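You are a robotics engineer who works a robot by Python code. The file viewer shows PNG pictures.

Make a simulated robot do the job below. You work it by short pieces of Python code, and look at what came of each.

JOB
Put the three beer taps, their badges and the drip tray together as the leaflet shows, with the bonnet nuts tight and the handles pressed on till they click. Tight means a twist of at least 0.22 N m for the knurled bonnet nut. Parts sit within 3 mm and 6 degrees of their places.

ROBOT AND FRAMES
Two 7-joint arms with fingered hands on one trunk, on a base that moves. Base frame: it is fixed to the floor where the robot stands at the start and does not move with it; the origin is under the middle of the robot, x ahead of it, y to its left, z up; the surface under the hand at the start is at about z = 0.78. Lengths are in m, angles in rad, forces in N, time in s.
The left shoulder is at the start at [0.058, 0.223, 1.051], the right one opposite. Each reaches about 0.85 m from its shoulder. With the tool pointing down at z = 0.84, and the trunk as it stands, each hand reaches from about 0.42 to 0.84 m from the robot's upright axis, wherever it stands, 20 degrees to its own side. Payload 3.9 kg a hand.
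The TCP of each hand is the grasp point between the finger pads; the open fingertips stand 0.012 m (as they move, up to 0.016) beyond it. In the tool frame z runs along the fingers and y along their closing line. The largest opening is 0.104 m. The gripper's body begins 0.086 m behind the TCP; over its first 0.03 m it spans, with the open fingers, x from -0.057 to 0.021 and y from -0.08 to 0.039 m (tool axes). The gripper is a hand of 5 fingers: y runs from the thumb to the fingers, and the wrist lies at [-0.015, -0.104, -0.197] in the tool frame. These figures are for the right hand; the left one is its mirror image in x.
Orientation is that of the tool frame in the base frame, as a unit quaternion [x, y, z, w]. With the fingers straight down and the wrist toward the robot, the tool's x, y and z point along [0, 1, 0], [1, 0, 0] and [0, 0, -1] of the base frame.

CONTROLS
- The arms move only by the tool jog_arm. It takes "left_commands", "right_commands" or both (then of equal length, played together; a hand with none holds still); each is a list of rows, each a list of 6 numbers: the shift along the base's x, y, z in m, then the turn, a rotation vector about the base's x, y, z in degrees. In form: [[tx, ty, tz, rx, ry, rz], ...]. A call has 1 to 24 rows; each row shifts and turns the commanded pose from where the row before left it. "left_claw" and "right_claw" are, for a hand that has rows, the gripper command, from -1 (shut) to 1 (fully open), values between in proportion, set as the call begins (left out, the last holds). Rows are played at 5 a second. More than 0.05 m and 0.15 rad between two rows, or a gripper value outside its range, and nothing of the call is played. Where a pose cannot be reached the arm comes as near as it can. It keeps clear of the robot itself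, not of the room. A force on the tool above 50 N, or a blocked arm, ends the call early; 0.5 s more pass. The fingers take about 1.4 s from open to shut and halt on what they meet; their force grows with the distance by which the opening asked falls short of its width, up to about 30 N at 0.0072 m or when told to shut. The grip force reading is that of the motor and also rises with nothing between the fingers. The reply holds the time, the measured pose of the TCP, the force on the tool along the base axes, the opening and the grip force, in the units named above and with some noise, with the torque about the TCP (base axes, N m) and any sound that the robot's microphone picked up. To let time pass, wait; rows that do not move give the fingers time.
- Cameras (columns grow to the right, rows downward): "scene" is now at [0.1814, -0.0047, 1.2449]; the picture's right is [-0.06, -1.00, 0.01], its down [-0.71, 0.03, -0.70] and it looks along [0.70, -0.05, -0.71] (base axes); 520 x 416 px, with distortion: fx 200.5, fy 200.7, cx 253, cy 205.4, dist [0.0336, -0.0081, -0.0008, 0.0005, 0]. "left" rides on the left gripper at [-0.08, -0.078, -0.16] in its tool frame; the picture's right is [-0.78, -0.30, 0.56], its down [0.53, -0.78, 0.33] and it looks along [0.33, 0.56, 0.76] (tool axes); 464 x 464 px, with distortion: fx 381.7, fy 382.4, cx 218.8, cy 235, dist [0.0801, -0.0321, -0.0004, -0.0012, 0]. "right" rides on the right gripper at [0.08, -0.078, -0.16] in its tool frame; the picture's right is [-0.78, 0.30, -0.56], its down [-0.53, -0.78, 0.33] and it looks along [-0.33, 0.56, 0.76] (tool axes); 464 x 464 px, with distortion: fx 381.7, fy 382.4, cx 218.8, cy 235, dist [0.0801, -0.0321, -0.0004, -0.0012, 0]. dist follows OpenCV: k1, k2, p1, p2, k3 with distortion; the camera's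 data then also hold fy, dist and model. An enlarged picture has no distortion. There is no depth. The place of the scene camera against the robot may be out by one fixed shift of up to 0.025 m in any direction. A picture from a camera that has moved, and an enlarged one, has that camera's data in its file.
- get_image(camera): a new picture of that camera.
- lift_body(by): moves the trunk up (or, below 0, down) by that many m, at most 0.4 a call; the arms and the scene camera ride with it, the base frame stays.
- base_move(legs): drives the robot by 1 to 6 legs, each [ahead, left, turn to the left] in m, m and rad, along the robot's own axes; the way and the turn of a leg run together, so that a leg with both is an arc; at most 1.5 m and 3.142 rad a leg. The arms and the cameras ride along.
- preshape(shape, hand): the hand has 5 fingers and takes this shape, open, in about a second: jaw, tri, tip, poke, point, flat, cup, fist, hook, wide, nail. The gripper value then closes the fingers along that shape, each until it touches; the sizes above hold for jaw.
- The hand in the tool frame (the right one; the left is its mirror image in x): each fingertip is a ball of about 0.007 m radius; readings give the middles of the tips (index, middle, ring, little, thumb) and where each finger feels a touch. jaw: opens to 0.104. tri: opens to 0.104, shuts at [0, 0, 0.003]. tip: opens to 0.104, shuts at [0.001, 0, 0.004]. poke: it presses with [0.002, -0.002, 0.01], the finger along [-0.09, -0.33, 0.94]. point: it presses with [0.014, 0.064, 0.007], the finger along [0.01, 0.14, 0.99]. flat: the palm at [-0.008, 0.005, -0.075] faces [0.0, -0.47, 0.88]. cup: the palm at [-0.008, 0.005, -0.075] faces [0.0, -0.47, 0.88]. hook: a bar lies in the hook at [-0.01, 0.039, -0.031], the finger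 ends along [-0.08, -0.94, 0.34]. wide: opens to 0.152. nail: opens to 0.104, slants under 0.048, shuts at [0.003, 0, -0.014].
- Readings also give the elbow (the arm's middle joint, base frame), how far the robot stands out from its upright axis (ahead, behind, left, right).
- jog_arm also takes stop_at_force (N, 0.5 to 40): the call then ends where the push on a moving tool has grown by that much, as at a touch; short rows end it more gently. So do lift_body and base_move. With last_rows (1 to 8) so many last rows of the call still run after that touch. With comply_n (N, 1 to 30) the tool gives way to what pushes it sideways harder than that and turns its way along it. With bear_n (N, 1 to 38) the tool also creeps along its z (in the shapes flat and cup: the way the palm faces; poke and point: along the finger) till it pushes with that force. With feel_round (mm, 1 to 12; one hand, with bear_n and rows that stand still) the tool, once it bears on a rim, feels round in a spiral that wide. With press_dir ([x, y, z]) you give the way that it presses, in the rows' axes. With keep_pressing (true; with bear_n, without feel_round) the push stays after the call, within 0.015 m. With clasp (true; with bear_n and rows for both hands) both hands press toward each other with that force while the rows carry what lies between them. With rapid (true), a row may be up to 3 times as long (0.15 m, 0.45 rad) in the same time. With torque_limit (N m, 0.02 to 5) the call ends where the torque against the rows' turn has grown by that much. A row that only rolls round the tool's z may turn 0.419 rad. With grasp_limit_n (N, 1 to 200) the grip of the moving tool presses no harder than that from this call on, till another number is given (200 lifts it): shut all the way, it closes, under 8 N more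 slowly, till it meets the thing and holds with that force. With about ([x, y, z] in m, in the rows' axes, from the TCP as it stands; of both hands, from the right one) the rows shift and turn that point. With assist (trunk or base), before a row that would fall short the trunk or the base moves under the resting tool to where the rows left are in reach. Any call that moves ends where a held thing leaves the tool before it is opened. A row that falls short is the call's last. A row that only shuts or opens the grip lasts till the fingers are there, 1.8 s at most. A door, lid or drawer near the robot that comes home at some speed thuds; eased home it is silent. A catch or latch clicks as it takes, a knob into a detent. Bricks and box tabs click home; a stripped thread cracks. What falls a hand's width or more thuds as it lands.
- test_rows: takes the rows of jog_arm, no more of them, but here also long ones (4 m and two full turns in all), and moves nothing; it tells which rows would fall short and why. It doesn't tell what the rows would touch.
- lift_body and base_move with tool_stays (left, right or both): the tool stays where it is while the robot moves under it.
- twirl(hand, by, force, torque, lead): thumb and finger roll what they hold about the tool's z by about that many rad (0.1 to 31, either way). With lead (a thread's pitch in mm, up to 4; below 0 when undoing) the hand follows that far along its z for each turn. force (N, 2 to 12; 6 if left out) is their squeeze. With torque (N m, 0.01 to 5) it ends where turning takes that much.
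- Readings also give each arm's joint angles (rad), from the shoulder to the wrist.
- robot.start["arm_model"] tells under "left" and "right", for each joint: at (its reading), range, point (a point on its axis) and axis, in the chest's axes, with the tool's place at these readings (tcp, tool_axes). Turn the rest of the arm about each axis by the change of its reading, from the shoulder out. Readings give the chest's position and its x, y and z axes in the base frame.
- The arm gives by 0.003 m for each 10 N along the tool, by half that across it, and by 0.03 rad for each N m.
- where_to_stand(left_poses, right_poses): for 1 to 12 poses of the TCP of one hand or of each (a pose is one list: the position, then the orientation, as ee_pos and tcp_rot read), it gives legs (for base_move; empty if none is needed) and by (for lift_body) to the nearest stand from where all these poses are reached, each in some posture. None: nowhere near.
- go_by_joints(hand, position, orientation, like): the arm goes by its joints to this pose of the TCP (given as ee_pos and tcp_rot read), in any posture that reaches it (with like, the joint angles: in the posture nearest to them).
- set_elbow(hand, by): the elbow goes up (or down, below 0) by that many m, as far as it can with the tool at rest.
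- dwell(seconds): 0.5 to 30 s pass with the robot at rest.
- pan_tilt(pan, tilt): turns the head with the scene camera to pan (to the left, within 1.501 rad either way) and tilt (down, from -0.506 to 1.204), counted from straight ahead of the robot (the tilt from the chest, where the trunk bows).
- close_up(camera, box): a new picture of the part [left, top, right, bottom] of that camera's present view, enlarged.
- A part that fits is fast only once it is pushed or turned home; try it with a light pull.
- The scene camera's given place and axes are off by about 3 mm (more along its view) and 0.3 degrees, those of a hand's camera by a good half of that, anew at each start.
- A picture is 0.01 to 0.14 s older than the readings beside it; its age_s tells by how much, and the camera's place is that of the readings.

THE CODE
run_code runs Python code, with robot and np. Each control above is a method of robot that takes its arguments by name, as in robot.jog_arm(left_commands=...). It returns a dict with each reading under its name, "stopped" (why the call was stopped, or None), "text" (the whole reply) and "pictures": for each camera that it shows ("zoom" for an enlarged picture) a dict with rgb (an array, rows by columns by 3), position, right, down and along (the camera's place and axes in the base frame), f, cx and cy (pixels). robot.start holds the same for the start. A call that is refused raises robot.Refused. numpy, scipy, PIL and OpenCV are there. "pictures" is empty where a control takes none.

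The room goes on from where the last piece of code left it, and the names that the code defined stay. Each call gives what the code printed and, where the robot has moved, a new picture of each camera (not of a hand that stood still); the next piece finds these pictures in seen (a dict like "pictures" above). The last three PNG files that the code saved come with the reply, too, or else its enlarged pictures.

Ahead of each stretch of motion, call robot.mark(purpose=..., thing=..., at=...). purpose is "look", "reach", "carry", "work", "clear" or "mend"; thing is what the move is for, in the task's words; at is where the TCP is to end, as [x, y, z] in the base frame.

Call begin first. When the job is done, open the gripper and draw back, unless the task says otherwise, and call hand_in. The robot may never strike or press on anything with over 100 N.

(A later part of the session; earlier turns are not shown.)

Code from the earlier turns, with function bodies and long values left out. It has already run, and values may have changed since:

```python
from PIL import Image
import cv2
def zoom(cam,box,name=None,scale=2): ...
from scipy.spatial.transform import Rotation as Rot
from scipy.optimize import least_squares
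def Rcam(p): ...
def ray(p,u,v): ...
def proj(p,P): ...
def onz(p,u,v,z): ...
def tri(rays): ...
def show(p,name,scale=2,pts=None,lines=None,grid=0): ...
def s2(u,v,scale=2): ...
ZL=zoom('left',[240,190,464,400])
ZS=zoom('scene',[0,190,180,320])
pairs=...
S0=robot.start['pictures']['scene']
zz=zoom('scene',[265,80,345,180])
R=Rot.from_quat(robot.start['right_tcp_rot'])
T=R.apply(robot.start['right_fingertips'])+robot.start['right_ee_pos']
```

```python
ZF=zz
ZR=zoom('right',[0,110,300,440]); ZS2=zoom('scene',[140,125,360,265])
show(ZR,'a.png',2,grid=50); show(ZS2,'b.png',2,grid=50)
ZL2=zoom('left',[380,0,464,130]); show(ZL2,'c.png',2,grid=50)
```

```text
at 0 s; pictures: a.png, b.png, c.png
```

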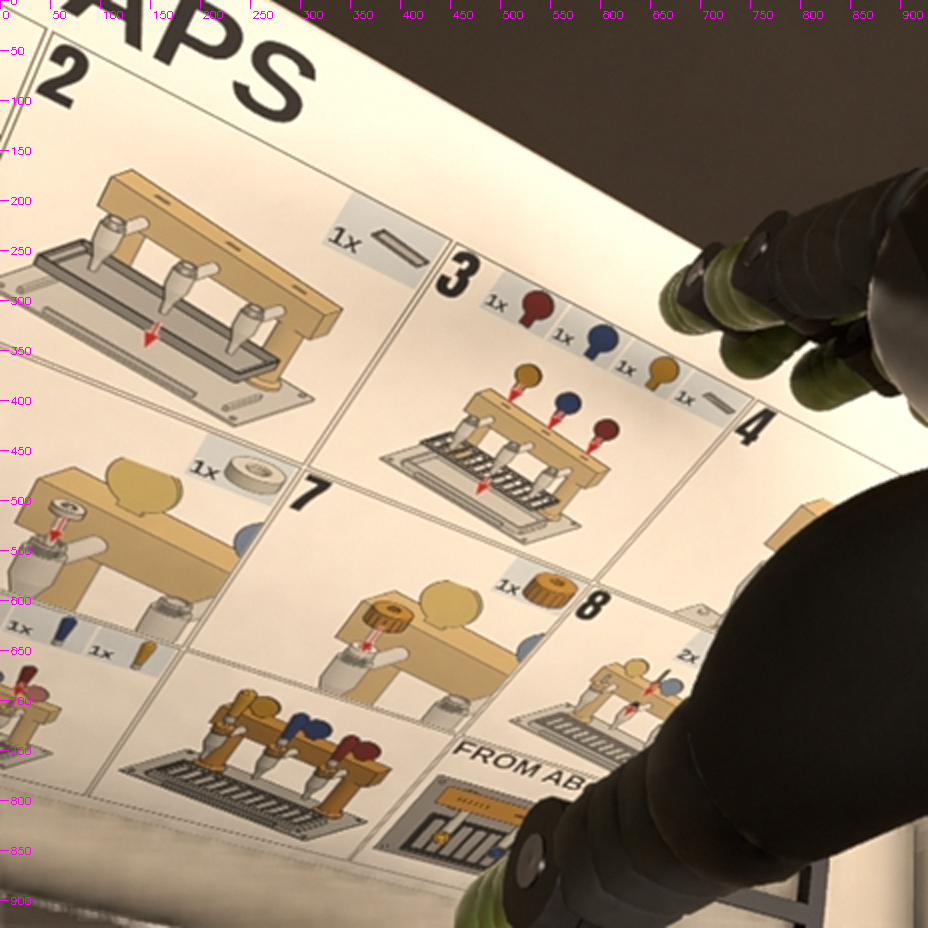

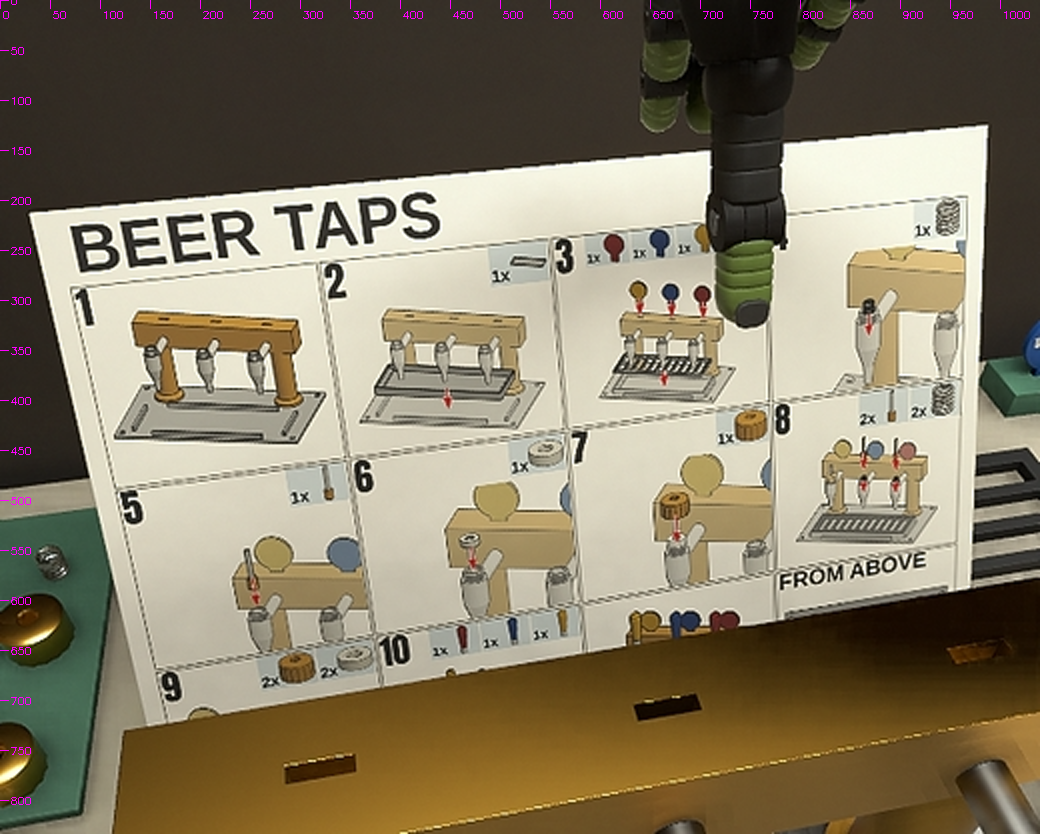

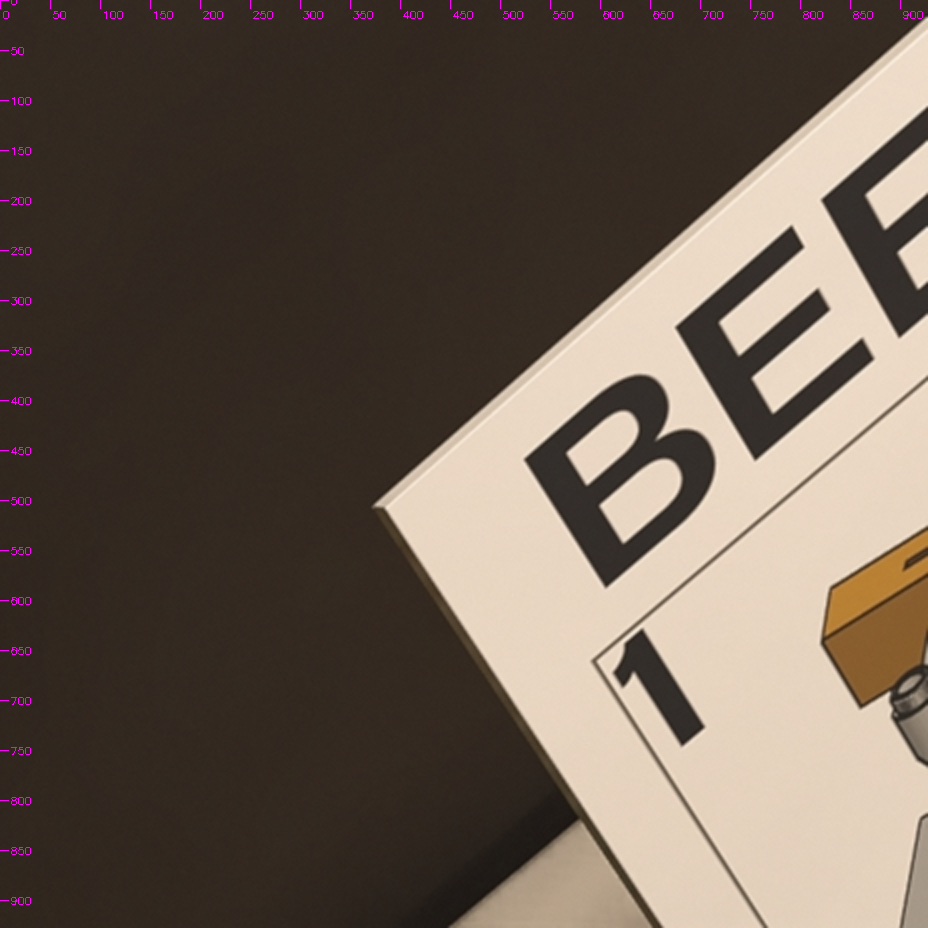

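```python
def g(p): return cv2.cvtColor(np.ascontiguousarray(p['rgb'].astype(np.uint8)),cv2.COLOR_RGB2GRAY)
src=np.array([s2(*a) for a in [(454,240),(303,466),(597,582),(187,650),(50,33)]],np.float32)
dst=np.array([s2(*a) for a in [(552,237),(569,428),(772,403),(583,604),(320,262)]],np.float32)
H,_=cv2.findHomography(src,dst)
gR=g(ZR);gS=g(ZS2)
W=cv2.warpPerspective(cv2.GaussianBlur(gR,(0,0),0.7),H,(gS.shape[1],gS.shape[0]))
corr=[]
for (x,y) in [(540,260),(600,250),(640,290),(700,295),(660,375),(620,385),(745,425),(700,475),(675,505),(545,452),(470,540),(500,500),(450,395),(400,350),(490,355),(335,280),(850,452),(800,578),(540,625),(420,215),(782,420),(578,445),(755,555)]:
    x,y=int(x/2),int(y/2);h=9;s=4
    t=W[y-h:y+h+1,x-h:x+h+1]; a=gS[y-h-s:y+h+s+1,x-h-s:x+h+s+1]
    m=cv2.matchTemplate(a,t,cv2.TM_CCOEFF_NORMED); _,mx,_,(i,j)=cv2.minMaxLoc(m)
    if mx<0.75 or i in(0,2*s) or j in (0,2*s): continue
    di=(m[j,i-1]-m[j,i+1])/(2*(m[j,i-1]-2*m[j,i]+m[j,i+1])); dj=(m[j-1,i]-m[j+1,i])/(2*(m[j-1,i]-2*m[j,i]+m[j+1,i]))
    q=cv2.perspectiveTransform(np.array([[[x,y]]],float),np.linalg.inv(H))[0,0]
    corr.append((q,(x+i-s+di,y+j-s+dj)))
print(len(corr))
obs=[] # list of [(camname,pic,(u,v))...]
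for q,s_ in corr: obs.append([('right',ZR,q),('scene',ZS2,s_)])
for k,(a,b) in pairs.items():
    if b is not None: obs.append([('left',ZL,s2(*a)),('scene',ZS,s2(*b))])
for a,b in [((594,660),(71,287)),((525,459),(70,227)),((606,587),(79,272)),((384,508),(30,213))]:
    obs.append([('left',ZL2,s2(*a)),('scene',ZS2,s2(*b))])
def adj(p,x):
    # x: shift(3, base), rot(3, base)
    q=dict(p); R=Rot.from_rotvec(x[3:6])
    q['position']=np.array(p['position'])+x[:3]
    for k in('right','down','along'): q[k]=R.apply(p[k])
    return q
tips=[(T[0],(304,424)),(T[1],(381,428)),(T[3],(563,316)),(T[4],(455,757))]
def res(x):
    X={'scene':x[:6],'left':x[6:12],'right':x[12:18]}
    r=[]
    for o in obs:
        ps=[adj(p,X[c]) for c,p,uv in o]
        P,_=tri([ray(p,*uv) for p,(c,_,uv) in zip(ps,o)])
        for p,(c,_,uv) in zip(ps,o): r+=list((proj(p,P)[0]-uv)/p['f']/0.0012)
    for P,uv in tips:
        p=adj(ZF,X['scene']); r+=list((proj(p,P)[0]-s2(*uv))/p['f']/0.005)
    r+=list(x[:3]/0.02)+list(x[3:6]/0.004)+list(x[6:9]/0.0015)+list(x[9:12]/0.003)+list(x[12:15]/0.0015)+list(x[15:18]/0.003)
    return np.array(r)
sol=least_squares(res,np.zeros(18),x_scale=0.001)
print(sol.x.reshape(6,3),np.sqrt(np.mean(sol.fun**2)))
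C=np.linalg.inv(sol.jac.T@sol.jac); print(np.sqrt(np.diag(C)).reshape(6,3))
X0={'scene':sol.x[:6],'left':sol.x[6:12],'right':sol.x[12:18]}
for o in obs:
    P,e=tri([ray(adj(p,X0[c]),*uv) for c,p,uv in o]); print(o[0][0],P,np.round(e,4))
print(sol.fun[-26:])
```

```text
21
[[ 0.0176 -0.0058  0.006 ]
 [ 0.0018  0.0016 -0.0028]
 [ 0.0003 -0.0002  0.0003]
 [-0.0015 -0.0016  0.0015]
 [-0.      0.0006  0.0001]
 [ 0.0001  0.      0.0005]] 0.2273501388705129
[[0.0019 0.0014 0.0013]
 [0.0027 0.0033 0.0029]
 [0.0014 0.0014 0.0011]
 [0.0029 0.0026 0.0026]
 [0.0015 0.001  0.0011]
 [0.0024 0.0029 0.0027]]
right [ 0.5546 -0.0343  1.0141] [0. 0.]
right [ 0.5596 -0.0613  1.0155] [0. 0.]
right [ 0.5524 -0.0798  0.999 ] [0.0001 0.0001]
right [ 0.554  -0.1078  0.9952] [0.0001 0.0001]
right [ 0.5338 -0.0897  0.965 ] [0.0001 0.0001]
right [ 0.5298 -0.0707  0.9629] [0.0001 0.0001]
right [ 0.5253 -0.1322  0.9395] [0. 0.]
right [ 0.5024 -0.098   0.9097] [0. 0.]
right [ 0.5107 -0.035   0.9394] [0. 0.]
right [ 0.4973 -0.0142  0.9229] [0. 0.]
right [0.521  0.0068 0.9673] [0. 0.]
right [0.5292 0.0276 0.986 ] [0. 0.]
right [ 0.5316 -0.0114  0.9809] [0. 0.]
right [0.5419 0.0533 1.0141] [0. 0.]
right [ 0.5223 -0.1882  0.9216] [0.0001 0.0001]
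right [ 0.4872 -0.1658  0.8668] [0.0001 0.0001]
right [ 0.467  -0.0321  0.8657] [0.0001 0.0001]
right [0.5592 0.0164 1.0347] [0. 0.]
right [ 0.5277 -0.1515  0.9392] [0. 0.]
right [ 0.514  -0.051   0.9405] [0. 0.]
right [ 0.492  -0.1401  0.882 ] [0. 0.]
left [0.5714 0.3703 0.8598] [0.0005 0.0005]
left [0.5024 0.3607 0.8607] [0.0001 0.0001]
left [0.4336 0.3511 0.8606] [0.0003 0.0003]
left [0.5593 0.4028 0.7993] [0.0001 0.0001]
left [0.4757 0.3208 0.799 ] [0.0001 0.0001]
left [0.461  0.4125 0.7992] [0.0001 0.0001]
left [0.5391 0.3078 0.8137] [0.0001 0.0001]
left [0.5218 0.2462 0.815 ] [0.0004 0.0004]
left [0.4406 0.2379 0.8145] [0.0002 0.0002]
left [0.5324 0.1569 1.0218] [0.0002 0.0002]
left [0.5447 0.1537 1.0422] [0.0001 0.0001]
left [0.5354 0.1526 1.0271] [0.0001 0.0001]
left [0.5466 0.1681 1.0475] [0.0001 0.0001]
[ 0.0905  0.052   0.3334 -0.3338 -0.4644 -0.1257 -0.1706 -0.0333  0.8817 -0.2897  0.2989  0.4425  0.403  -0.6978  0.2121 -0.1501  0.1997 -0.4849 -0.546
  0.5057 -0.0187  0.4022  0.0785  0.0365  0.0131  0.16  ]
at 0 s; pictures: none, as the robot has not moved
```

```python
def cs(p): return adj(p,X0['scene'])
def ortho(p,z,x0,x1,y0,y1,res=0.001,name=None,grid=0.05):
    # up = +x, left = +y
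    xs=np.arange(x1,x0,-res); ys=np.arange(y1,y0,-res)
    XX,YY=np.meshgrid(xs,ys,indexing='ij')
    P=np.stack([XX.ravel(),YY.ravel(),np.full(XX.size,z)],1)
    uv=proj(p,P).reshape(XX.shape+(2,)).astype(np.float32)
    im=cv2.remap(np.ascontiguousarray(p['rgb'].astype(np.uint8)),uv[...,0],uv[...,1],cv2.INTER_CUBIC)
    raw=im.copy()
    if grid:
        ov=im.copy()
        for gx in np.arange(np.ceil(x0/grid)*grid,x1,grid):
            r=int(round((x1-gx)/res)); cv2.line(ov,(0,r),(im.shape[1],r),(255,0,255),1); cv2.putText(im,'%.3f'%gx,(2,r-2),0,0.4,(255,255,0),1); cv2.putText(ov,'%.3f'%gx,(2,r-2),0,0.4,(255,255,0),1)
        for gy in np.arange(np.ceil(y0/grid)*grid,y1,grid):
            c=int(round((y1-gy)/res)); cv2.line(ov,(c,0),(c,im.shape[0]),(255,0,255),1); cv2.putText(im,'%.3f'%gy,(c+2,12),0,0.4,(255,255,0),1); cv2.putText(ov,'%.3f'%gy,(c+2,12),0,0.4,(255,255,0),1)
        im=cv2.addWeighted(im,0.7,ov,0.3,0)
    if name: Image.fromarray(im).save(name)
    return raw
ortho(cs(S0),0.787,0.1,0.75,-0.7,0.6,0.001,'a.png')
ZT=zoom('scene',[150,220,430,416]); show(ZT,'b.png',2,grid=50)
```

```text
at 0 s; pictures: a.png, b.png
```

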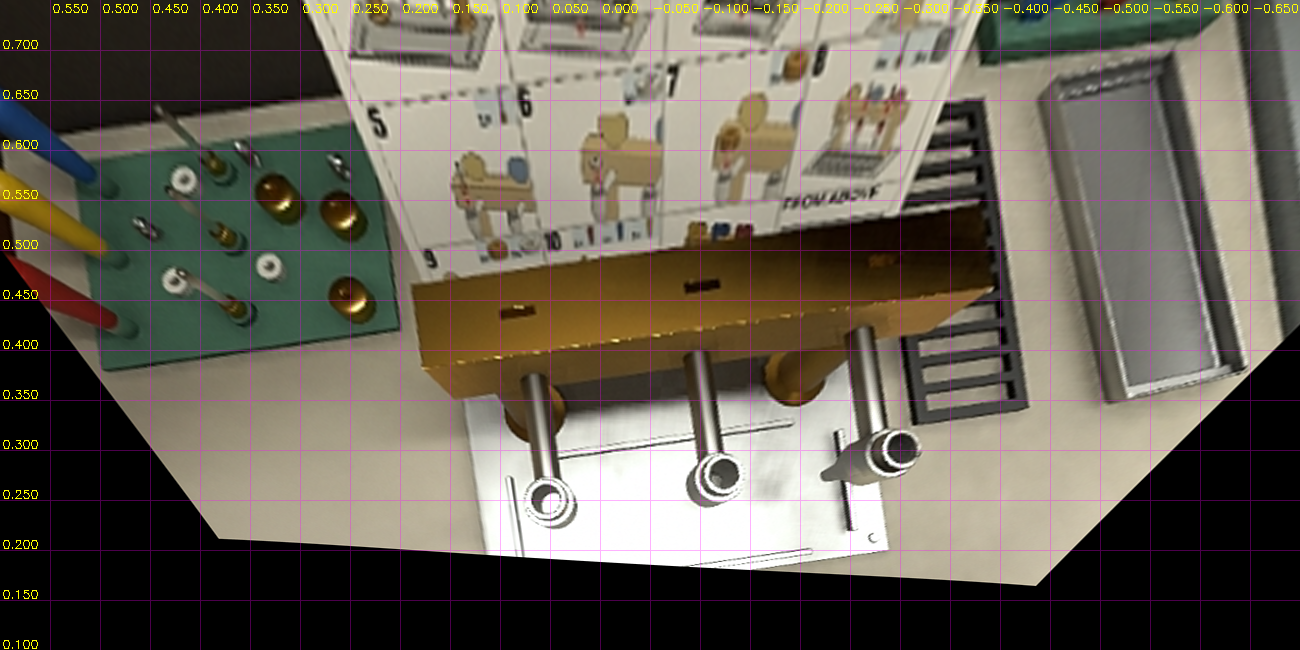

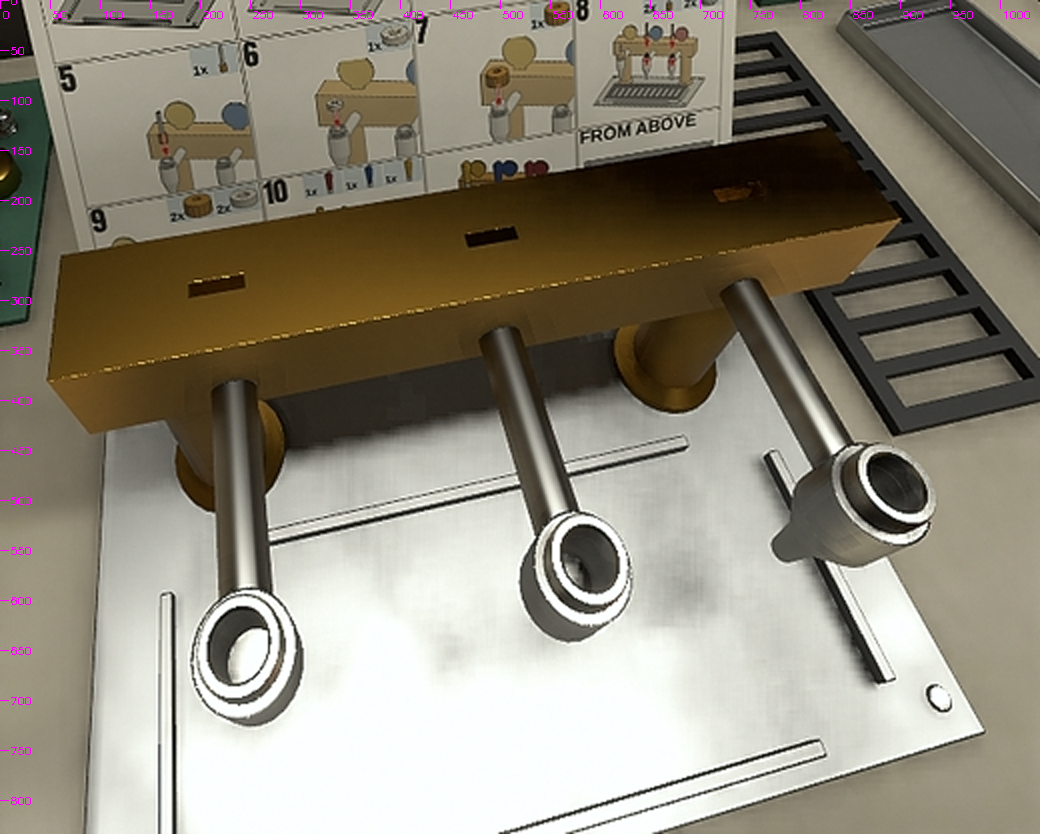

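```python
AM=robot.start['arm_model']
def fk(hand,q,chest_p,chest_R,full=False):
    m=AM[hand]; Rm=np.eye(3); t=np.zeros(3); pts=[];axs=[]
    for i in range(7):
        p=np.array(m['point'][i]); a=np.array(m['axis'][i]); a=a/np.linalg.norm(a)
        pts.append(Rm@p+t); axs.append(Rm@a)
        th=q[i]-m['at'][i]; K=np.array([[0,-a[2],a[1]],[a[2],0,-a[0]],[-a[1],a[0],0]])
        Ri=np.eye(3)+np.sin(th)*K+(1-np.cos(th))*K@K
        t=Rm@(p-Ri@p)+t; Rm=Rm@Ri
    P=Rm@np.array(m['tcp'])+t; Rt=Rm@np.array(m['tool_axes']).T
    P=chest_R@P+chest_p; Rt=chest_R@Rt
    if full: return P,Rt,np.array(pts)@chest_R.T+chest_p,np.array(axs)@chest_R.T
    return P,Rt
def ik(hand,P,R,chest_p,chest_R,q0=None,it=150,margin=0.0):
    m=AM[hand]; lo,hi=np.array(m['range']).T; lo=lo+margin; hi=hi-margin
    q=np.clip(np.array(m['at'] if q0 is None else q0,float),lo,hi)
    for k in range(it):
        p,r,pts,axs=fk(hand,q,chest_p,chest_R,True)
        e=np.r_[P-p,0.3*Rot.from_matrix(R@r.T).as_rotvec()]
        if np.linalg.norm(e)<2e-4: break
        J=np.vstack([np.cross(axs,p-pts).T,0.3*axs.T])
        free=np.ones(7,bool)
        for _ in range(3):
            Jf=J*free
            dq=Jf.T@np.linalg.solve(Jf@Jf.T+1e-3*np.eye(6),e)
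            blk=((q<=lo+1e-6)&(dq<0))|((q>=hi-1e-6)&(dq>0))
            if not blk.any(): break
            free&=~blk
        n=np.abs(dq).max()
        if n>0.3: dq*=0.3/n
        if n<1e-5: break
        q=np.clip(q+dq,lo,hi)
    return q,np.linalg.norm(e)
st=robot.start
cp=np.array(st['chest position']); cR=np.array(st['chest axes']).T
print(fk('right',st['right_joint angles'],cp,cR,True))
print(fk('left',st['left_joint angles'],cp,cR,True))
def Rtool(yaw=0,pitch=0,roll=0):
    # yaw about z (deg); pitch: fingers tilt forward (toward tool y) ; roll about tool y
    R0=np.array([[0,1,0],[1,0,0],[0,0,-1.]]).T
    return Rot.from_euler('z',yaw,degrees=True).as_matrix()@R0@Rot.from_euler('x',-pitch,degrees=True).as_matrix()@Rot.from_euler('y',roll,degrees=True).as_matrix()
def pose(P,R): return [float(a) for a in P]+[float(a) for a in Rot.from_matrix(R).as_quat()]
print(Rtool(0,20))
r=robot.where_to_stand(left_poses=[pose([0.247,-0.079,0.98],Rtool(-60)),pose([0.57,0.37,0.85],Rtool(0))]); print(r)
r=robot.where_to_stand(left_poses=[pose([0.247,-0.079,1.1],Rtool(-30)),pose([0.57,0.37,0.85],Rtool(0))]); print(r)
r=robot.where_to_stand(right_poses=[pose([0.19,-0.085,0.81],Rtool(8,15)),pose([0.52,-0.57,0.81],Rtool(100,15))]); print(r)
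```

```text
(array([ 0.4744, -0.0845,  1.0939]), array([[-0.0001,  1.0001,  0.0016],
       [ 1.    ,  0.0001, -0.0002],
       [-0.0001,  0.0016, -1.0001]]), array([[ 0.0582, -0.1529,  1.0504],
       [ 0.0582, -0.2224,  1.0505],
       [ 0.1444, -0.2658,  1.0691],
       [ 0.3506, -0.3519,  1.1243],
       [ 0.3691, -0.274 ,  1.1824],
       [ 0.3697, -0.0994,  1.291 ],
       [ 0.4028, -0.0994,  1.2471]]), array([[ 0.    , -1.    , -0.    ],
       [ 0.2103,  0.    , -0.9777],
       [ 0.8773, -0.4413,  0.1887],
       [-0.4088, -0.4811,  0.7755],
       [ 0.0026,  0.8492,  0.5281],
       [-0.7463,  0.3532, -0.5642],
       [ 0.6031, -0.0001, -0.7977]]))
(array([0.3893, 0.3197, 1.158 ]), array([[-0.0005,  1.0001,  0.0002],
       [ 1.    ,  0.0005, -0.0011],
       [-0.0011,  0.0002, -1.0001]]), array([[0.0582, 0.1542, 1.0505],
       [0.0582, 0.2237, 1.0505],
       [0.0971, 0.3122, 1.068 ],
       [0.1962, 0.5119, 1.1256],
       [0.2316, 0.4652, 1.2052],
       [0.2848, 0.3349, 1.3552],
       [0.3179, 0.3348, 1.3112]]), array([[ 0.    , -1.    , -0.    ],
       [-0.4104,  0.    ,  0.9119],
       [-0.3957, -0.9009, -0.1781],
       [ 0.818 , -0.2576, -0.5143],
       [-0.259 ,  0.6334, -0.7292],
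       [-0.5595, -0.7137, -0.4213],
       [-0.602 ,  0.0006,  0.7986]]))
[[ 0.      0.9397  0.342 ]
 [ 1.      0.      0.    ]
 [ 0.      0.342  -0.9397]]
{'stopped': None, 'text': 'legs: []\nby: 0.0', 'legs': [], 'by': 0.0, 'pictures': {}}
{'stopped': None, 'text': 'legs: []\nby: 0.1', 'legs': [], 'by': 0.1, 'pictures': {}}
{'stopped': None, 'text': 'legs: [[-0.075, -0.375, 0.0], [0.0, 0.0, 0.524]]\nby: 0.0', 'legs': [[-0.075, -0.375, 0.0], [0.0, 0.0, 0.524]], 'by': 0.0, 'pictures': {}}
at 0 s; pictures: scene
```

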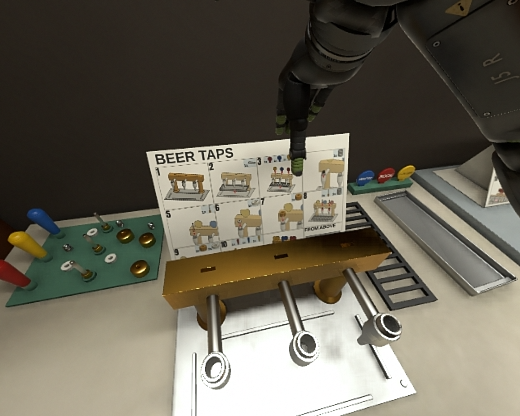

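```python
V0={}
for k,b in dict(tapL=[175,338,255,402],tapM=[265,315,345,379],tapR=[340,296,420,360],slotL=[160,245,250,317],slotM=[240,225,330,297],slotR=[310,215,400,287],
                ribL=[160,300,260,416],ribR=[320,300,430,416],tray=[360,170,520,310],trayF=[365,175,445,239],trayN=[440,245,520,309],grate=[330,190,450,320],grateN=[370,255,450,319],badges=[345,150,425,214]).items():
    V0[k]=cs(zoom('scene',b))
show(V0['tapL'],'a.png',2,grid=50);show(V0['tapM'],'b.png',2,grid=50);show(V0['tapR'],'c.png',2,grid=50)
```

```text
at 0 s; pictures: a.png, b.png, c.png
```

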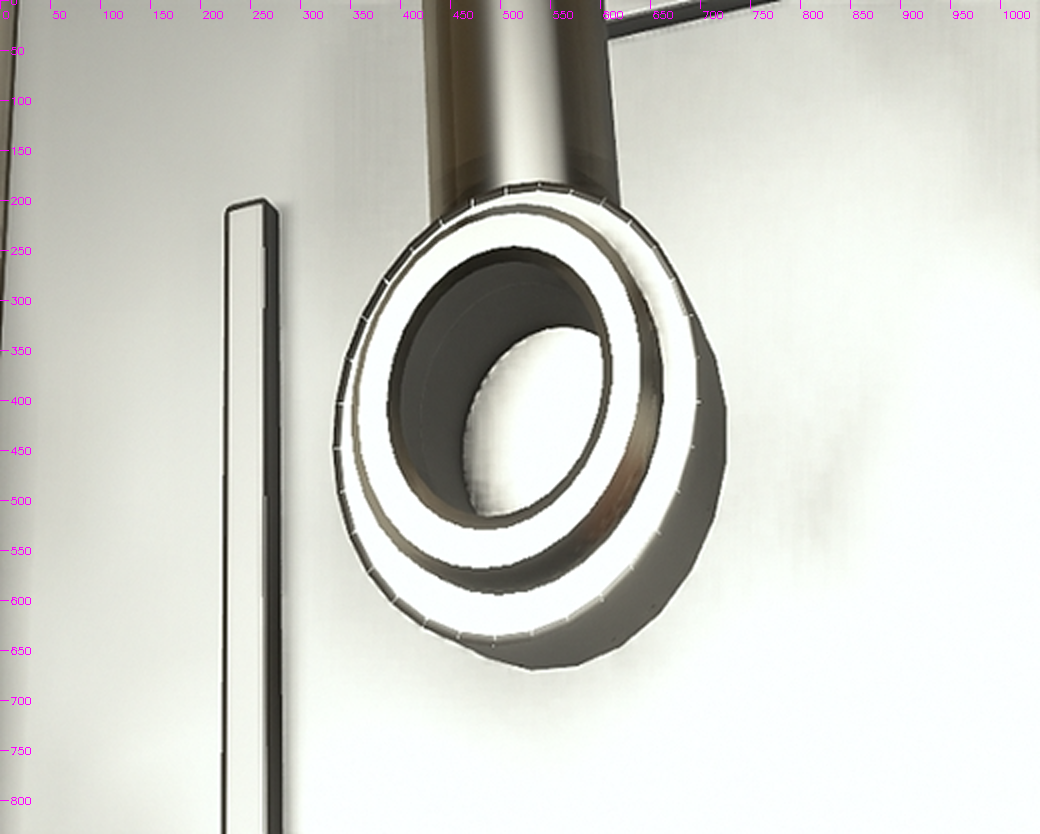

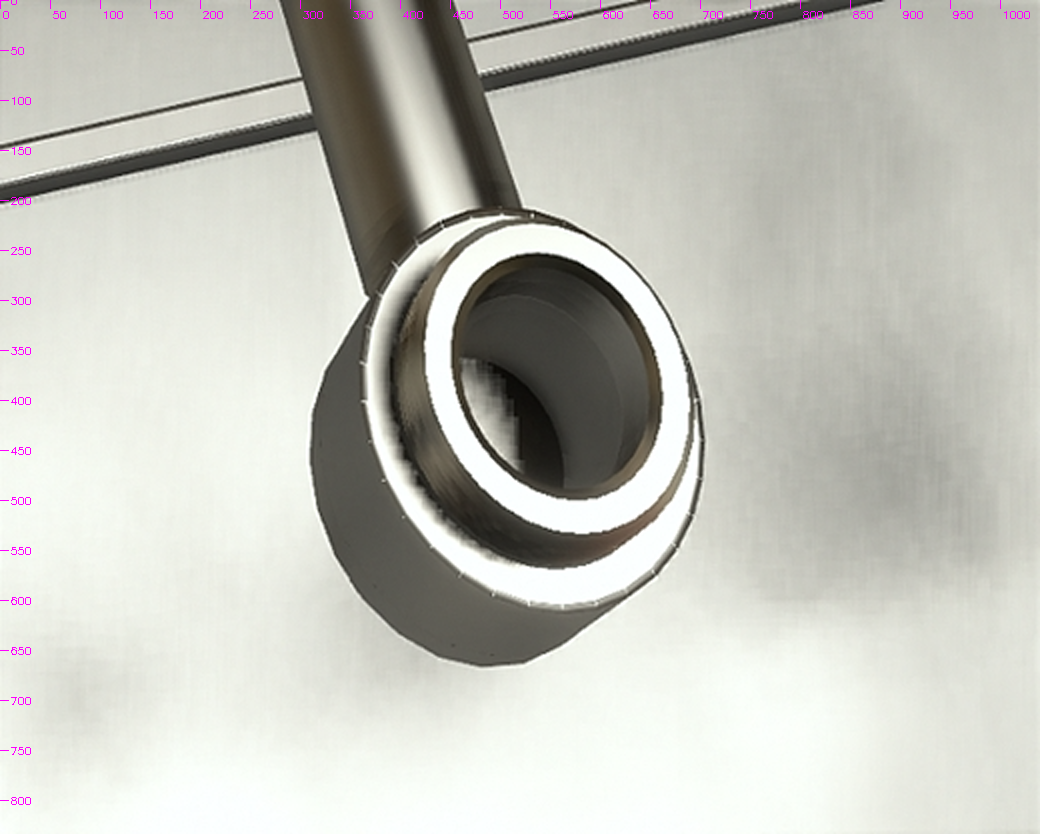

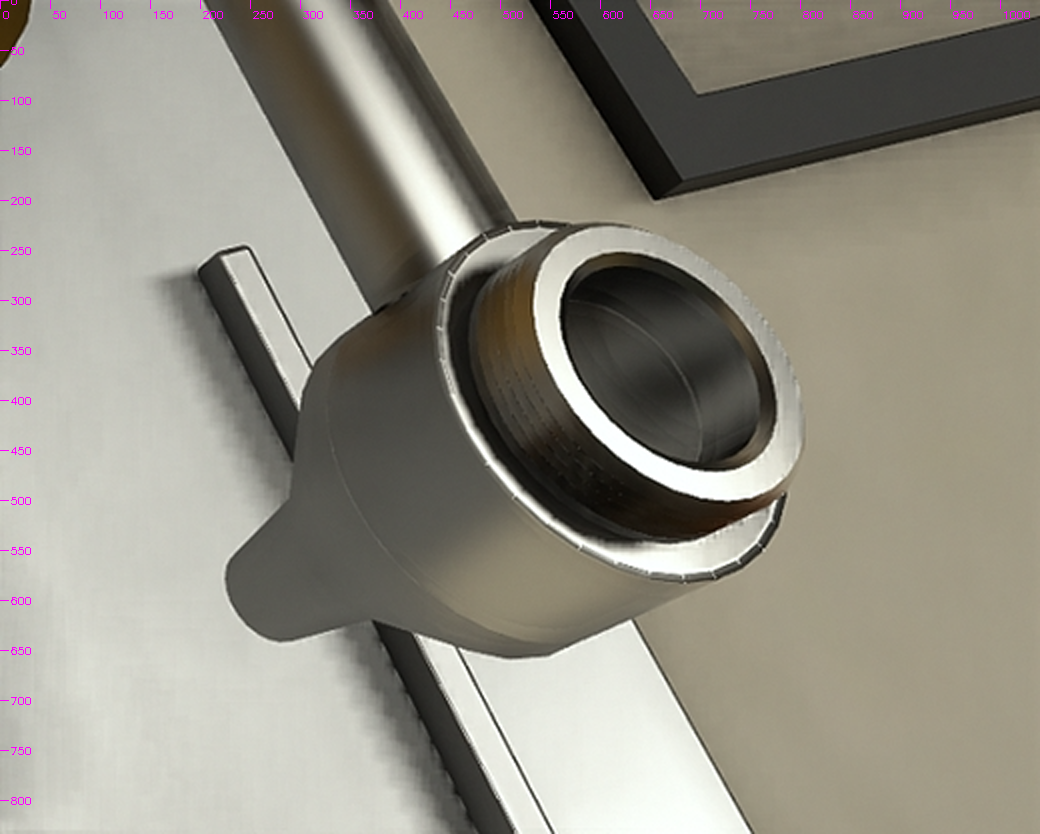

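```python
show(V0['trayF'],'a.png',2,grid=50);show(V0['trayN'],'b.png',2,grid=50);show(V0['grateN'],'c.png',2,grid=50)
```

```text
at 0 s; pictures: a.png, b.png, c.png
```

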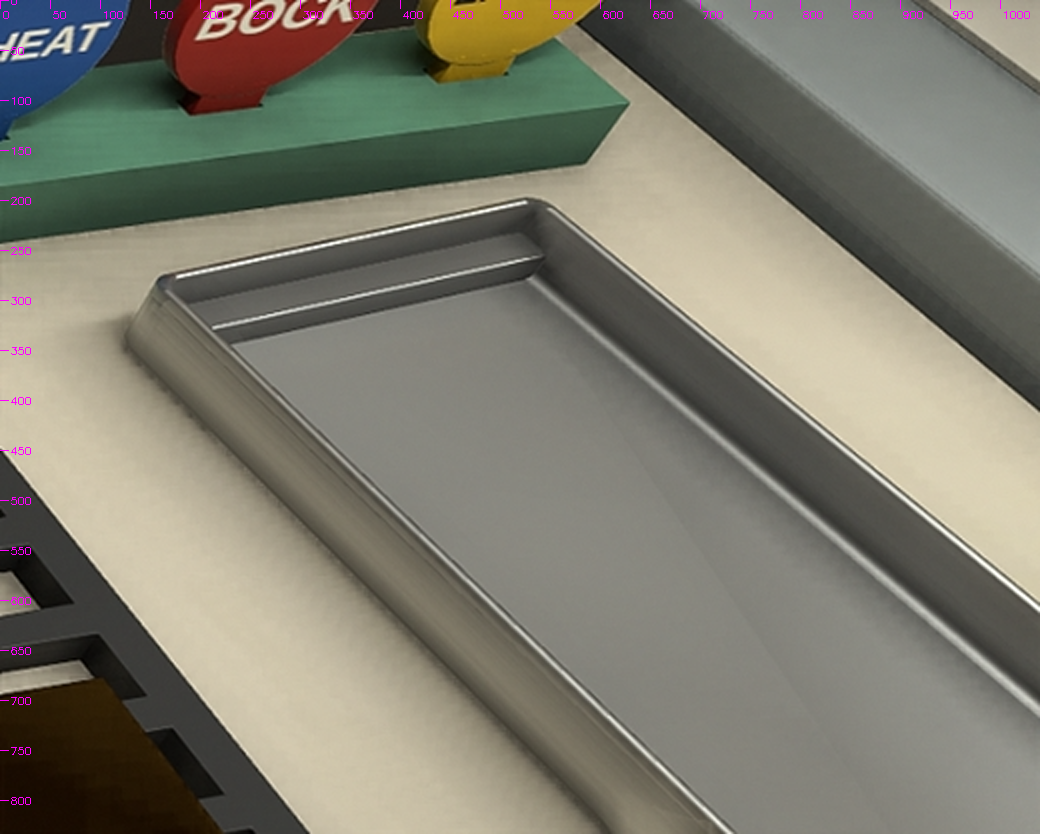

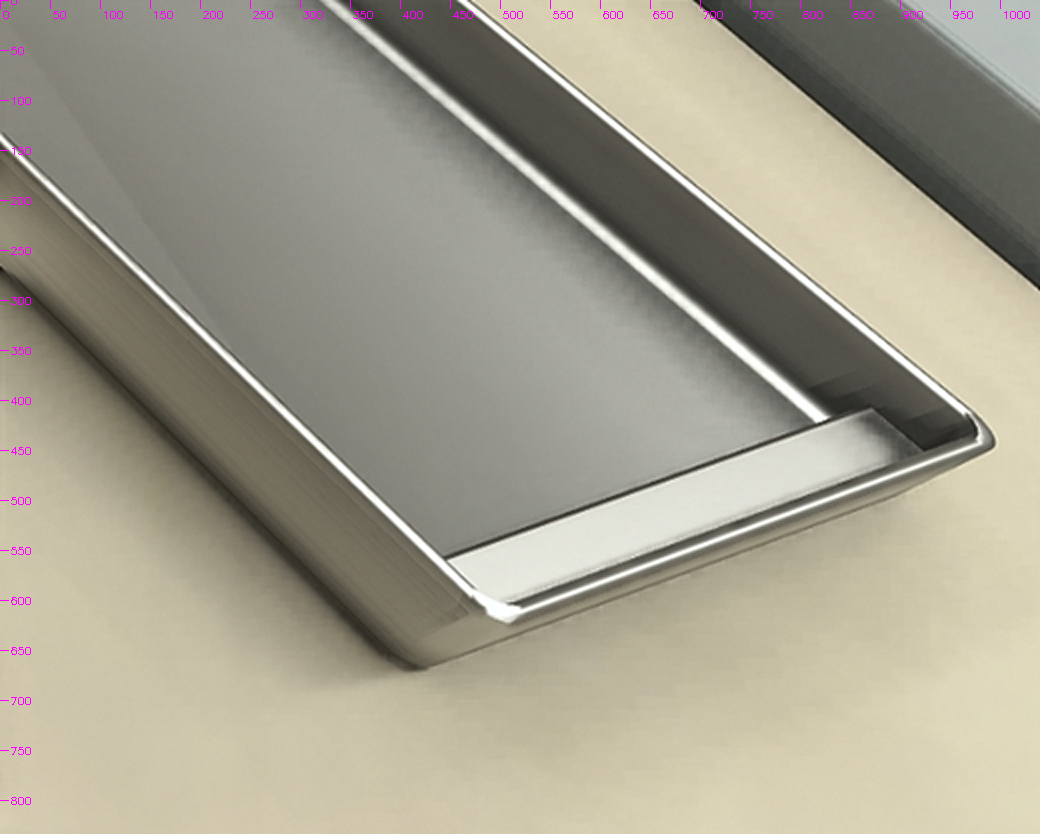

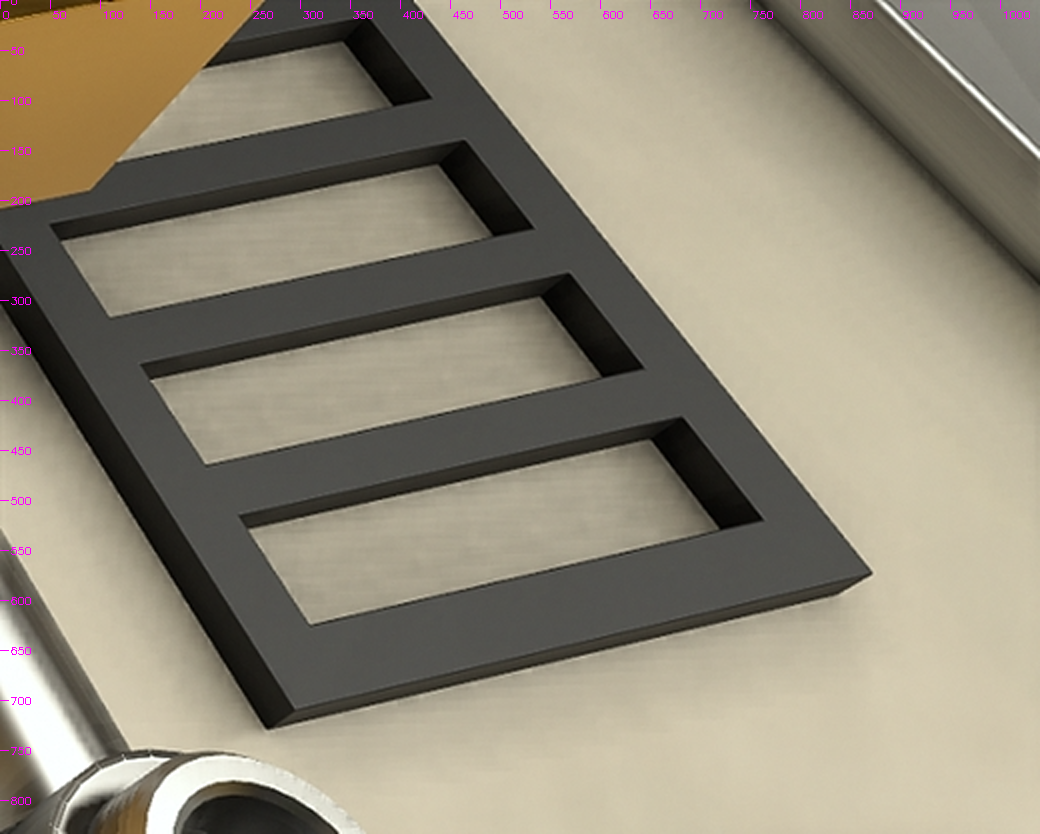

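```python
ZLc=adj(ZL,X0['left']); ZSc=cs(ZS)
def vert(p,bot,top,zb):
    B=onz(p,*s2(*bot),zb); o,d=ray(p,*s2(*top)); t=((B-o)[:2]@d[:2])/(d[:2]@d[:2]); return B,o+t*d
# mat edges: front edge in scene vs left
for z in [0.784,0.787,0.790,0.793,0.796]:
    a=onz(ZSc,*s2(31,710),z);b=onz(ZSc,*s2(903,558),z);c=onz(ZSc,*s2(940,270),z)
    l=[onz(ZLc,*s2(*q),z) for q in [(300,923),(926,503),(511,8),(926,420)]]
    n=np.cross(b-a,[0,0,1]);n/=np.linalg.norm(n); m=np.cross(c-b,[0,0,1]);m/=np.linalg.norm(m)
    print(z,[round((q-a)@n,4) for q in l[:2]],[round((q-b)@m,4) for q in l[2:]],np.degrees(np.arctan2(*(-(b-a))[[1,0]]))-90)
zt=0.787
print('grate corner',vert(V0['grateN'],(268,729),(295,709),zt),vert(V0['grateN'],(836,594),(873,573),zt))
print('tray corner',vert(V0['trayN'],(410,670),(505,622),zt),vert(V0['trayF'],(126,343),(160,277),zt))
zg=0.795
for q in [(295,709),(873,573),(310,625),(764,520),(682,417),(238,515),(205,464),(644,368),(140,364),(570,273),(108,317),(50,224)]: print(q,onz(V0['grateN'],*s2(*q),zg))
zr=0.807
TC=[onz(V0['trayN'],*s2(505,625),zr),onz(V0['trayN'],*s2(1003,443),zr),onz(V0['trayF'],*s2(538,194),zr),onz(V0['trayF'],*s2(153,274),zr)]
print(np.array(TC),[np.linalg.norm(TC[i]-TC[i-1]) for i in range(4)])
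show(V0['ribL'],'a.png',2,grid=50);show(V0['ribR'],'b.png',2,grid=50);show(V0['slotM'],'c.png',2,grid=50)
```

```text
0.784 [np.float64(0.0028), np.float64(0.0013)] [np.float64(0.0028), np.float64(0.0022)] 7.794412123656755
0.787 [np.float64(0.0017), np.float64(0.0003)] [np.float64(0.0014), np.float64(0.0008)] 7.79441212365677
0.79 [np.float64(0.0007), np.float64(-0.0007)] [np.float64(-0.0001), np.float64(-0.0007)] 7.794412123656755
0.793 [np.float64(-0.0004), np.float64(-0.0018)] [np.float64(-0.0016), np.float64(-0.0022)] 7.79441212365677
0.796 [np.float64(-0.0014), np.float64(-0.0028)] [np.float64(-0.003), np.float64(-0.0036)] 7.794412123656755
grate corner (array([ 0.3239, -0.3126,  0.787 ]), array([ 0.3241, -0.3125,  0.7962])) (array([ 0.3392, -0.4204,  0.787 ]), array([ 0.3392, -0.4204,  0.7966]))
tray corner (array([ 0.345 , -0.5063,  0.787 ]), array([ 0.3451, -0.5062,  0.8076])) (array([ 0.6493, -0.437 ,  0.787 ]), array([ 0.6501, -0.4362,  0.809 ]))
(295, 709) [ 0.3244 -0.3133  0.795 ]
(873, 573) [ 0.3397 -0.4219  0.795 ]
(310, 625) [ 0.3368 -0.3227  0.795 ]
(764, 520) [ 0.3491 -0.4093  0.795 ]
(682, 417) [ 0.3668 -0.4065  0.795 ]
(238, 515) [ 0.3548 -0.3201  0.795 ]
(205, 464) [ 0.3635 -0.3188  0.795 ]
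(644, 368) [ 0.3756 -0.4053  0.795 ]
(140, 364) [ 0.3812 -0.3163  0.795 ]
(570, 273) [ 0.3933 -0.4028  0.795 ]
(108, 317) [ 0.3898 -0.3147  0.795 ]
(50, 224) [ 0.4076 -0.3126  0.795 ]
[[ 0.3448 -0.5065  0.807 ]
 [ 0.3699 -0.6194  0.807 ]
 [ 0.6777 -0.5504  0.807 ]
 [ 0.6533 -0.4369  0.807 ]] [np.float64(0.31626973612684095), np.float64(0.11565061883035944), np.float64(0.31549624478187877), np.float64(0.11611555346509064)]
at 0 s; pictures: a.png, b.png, c.png
```

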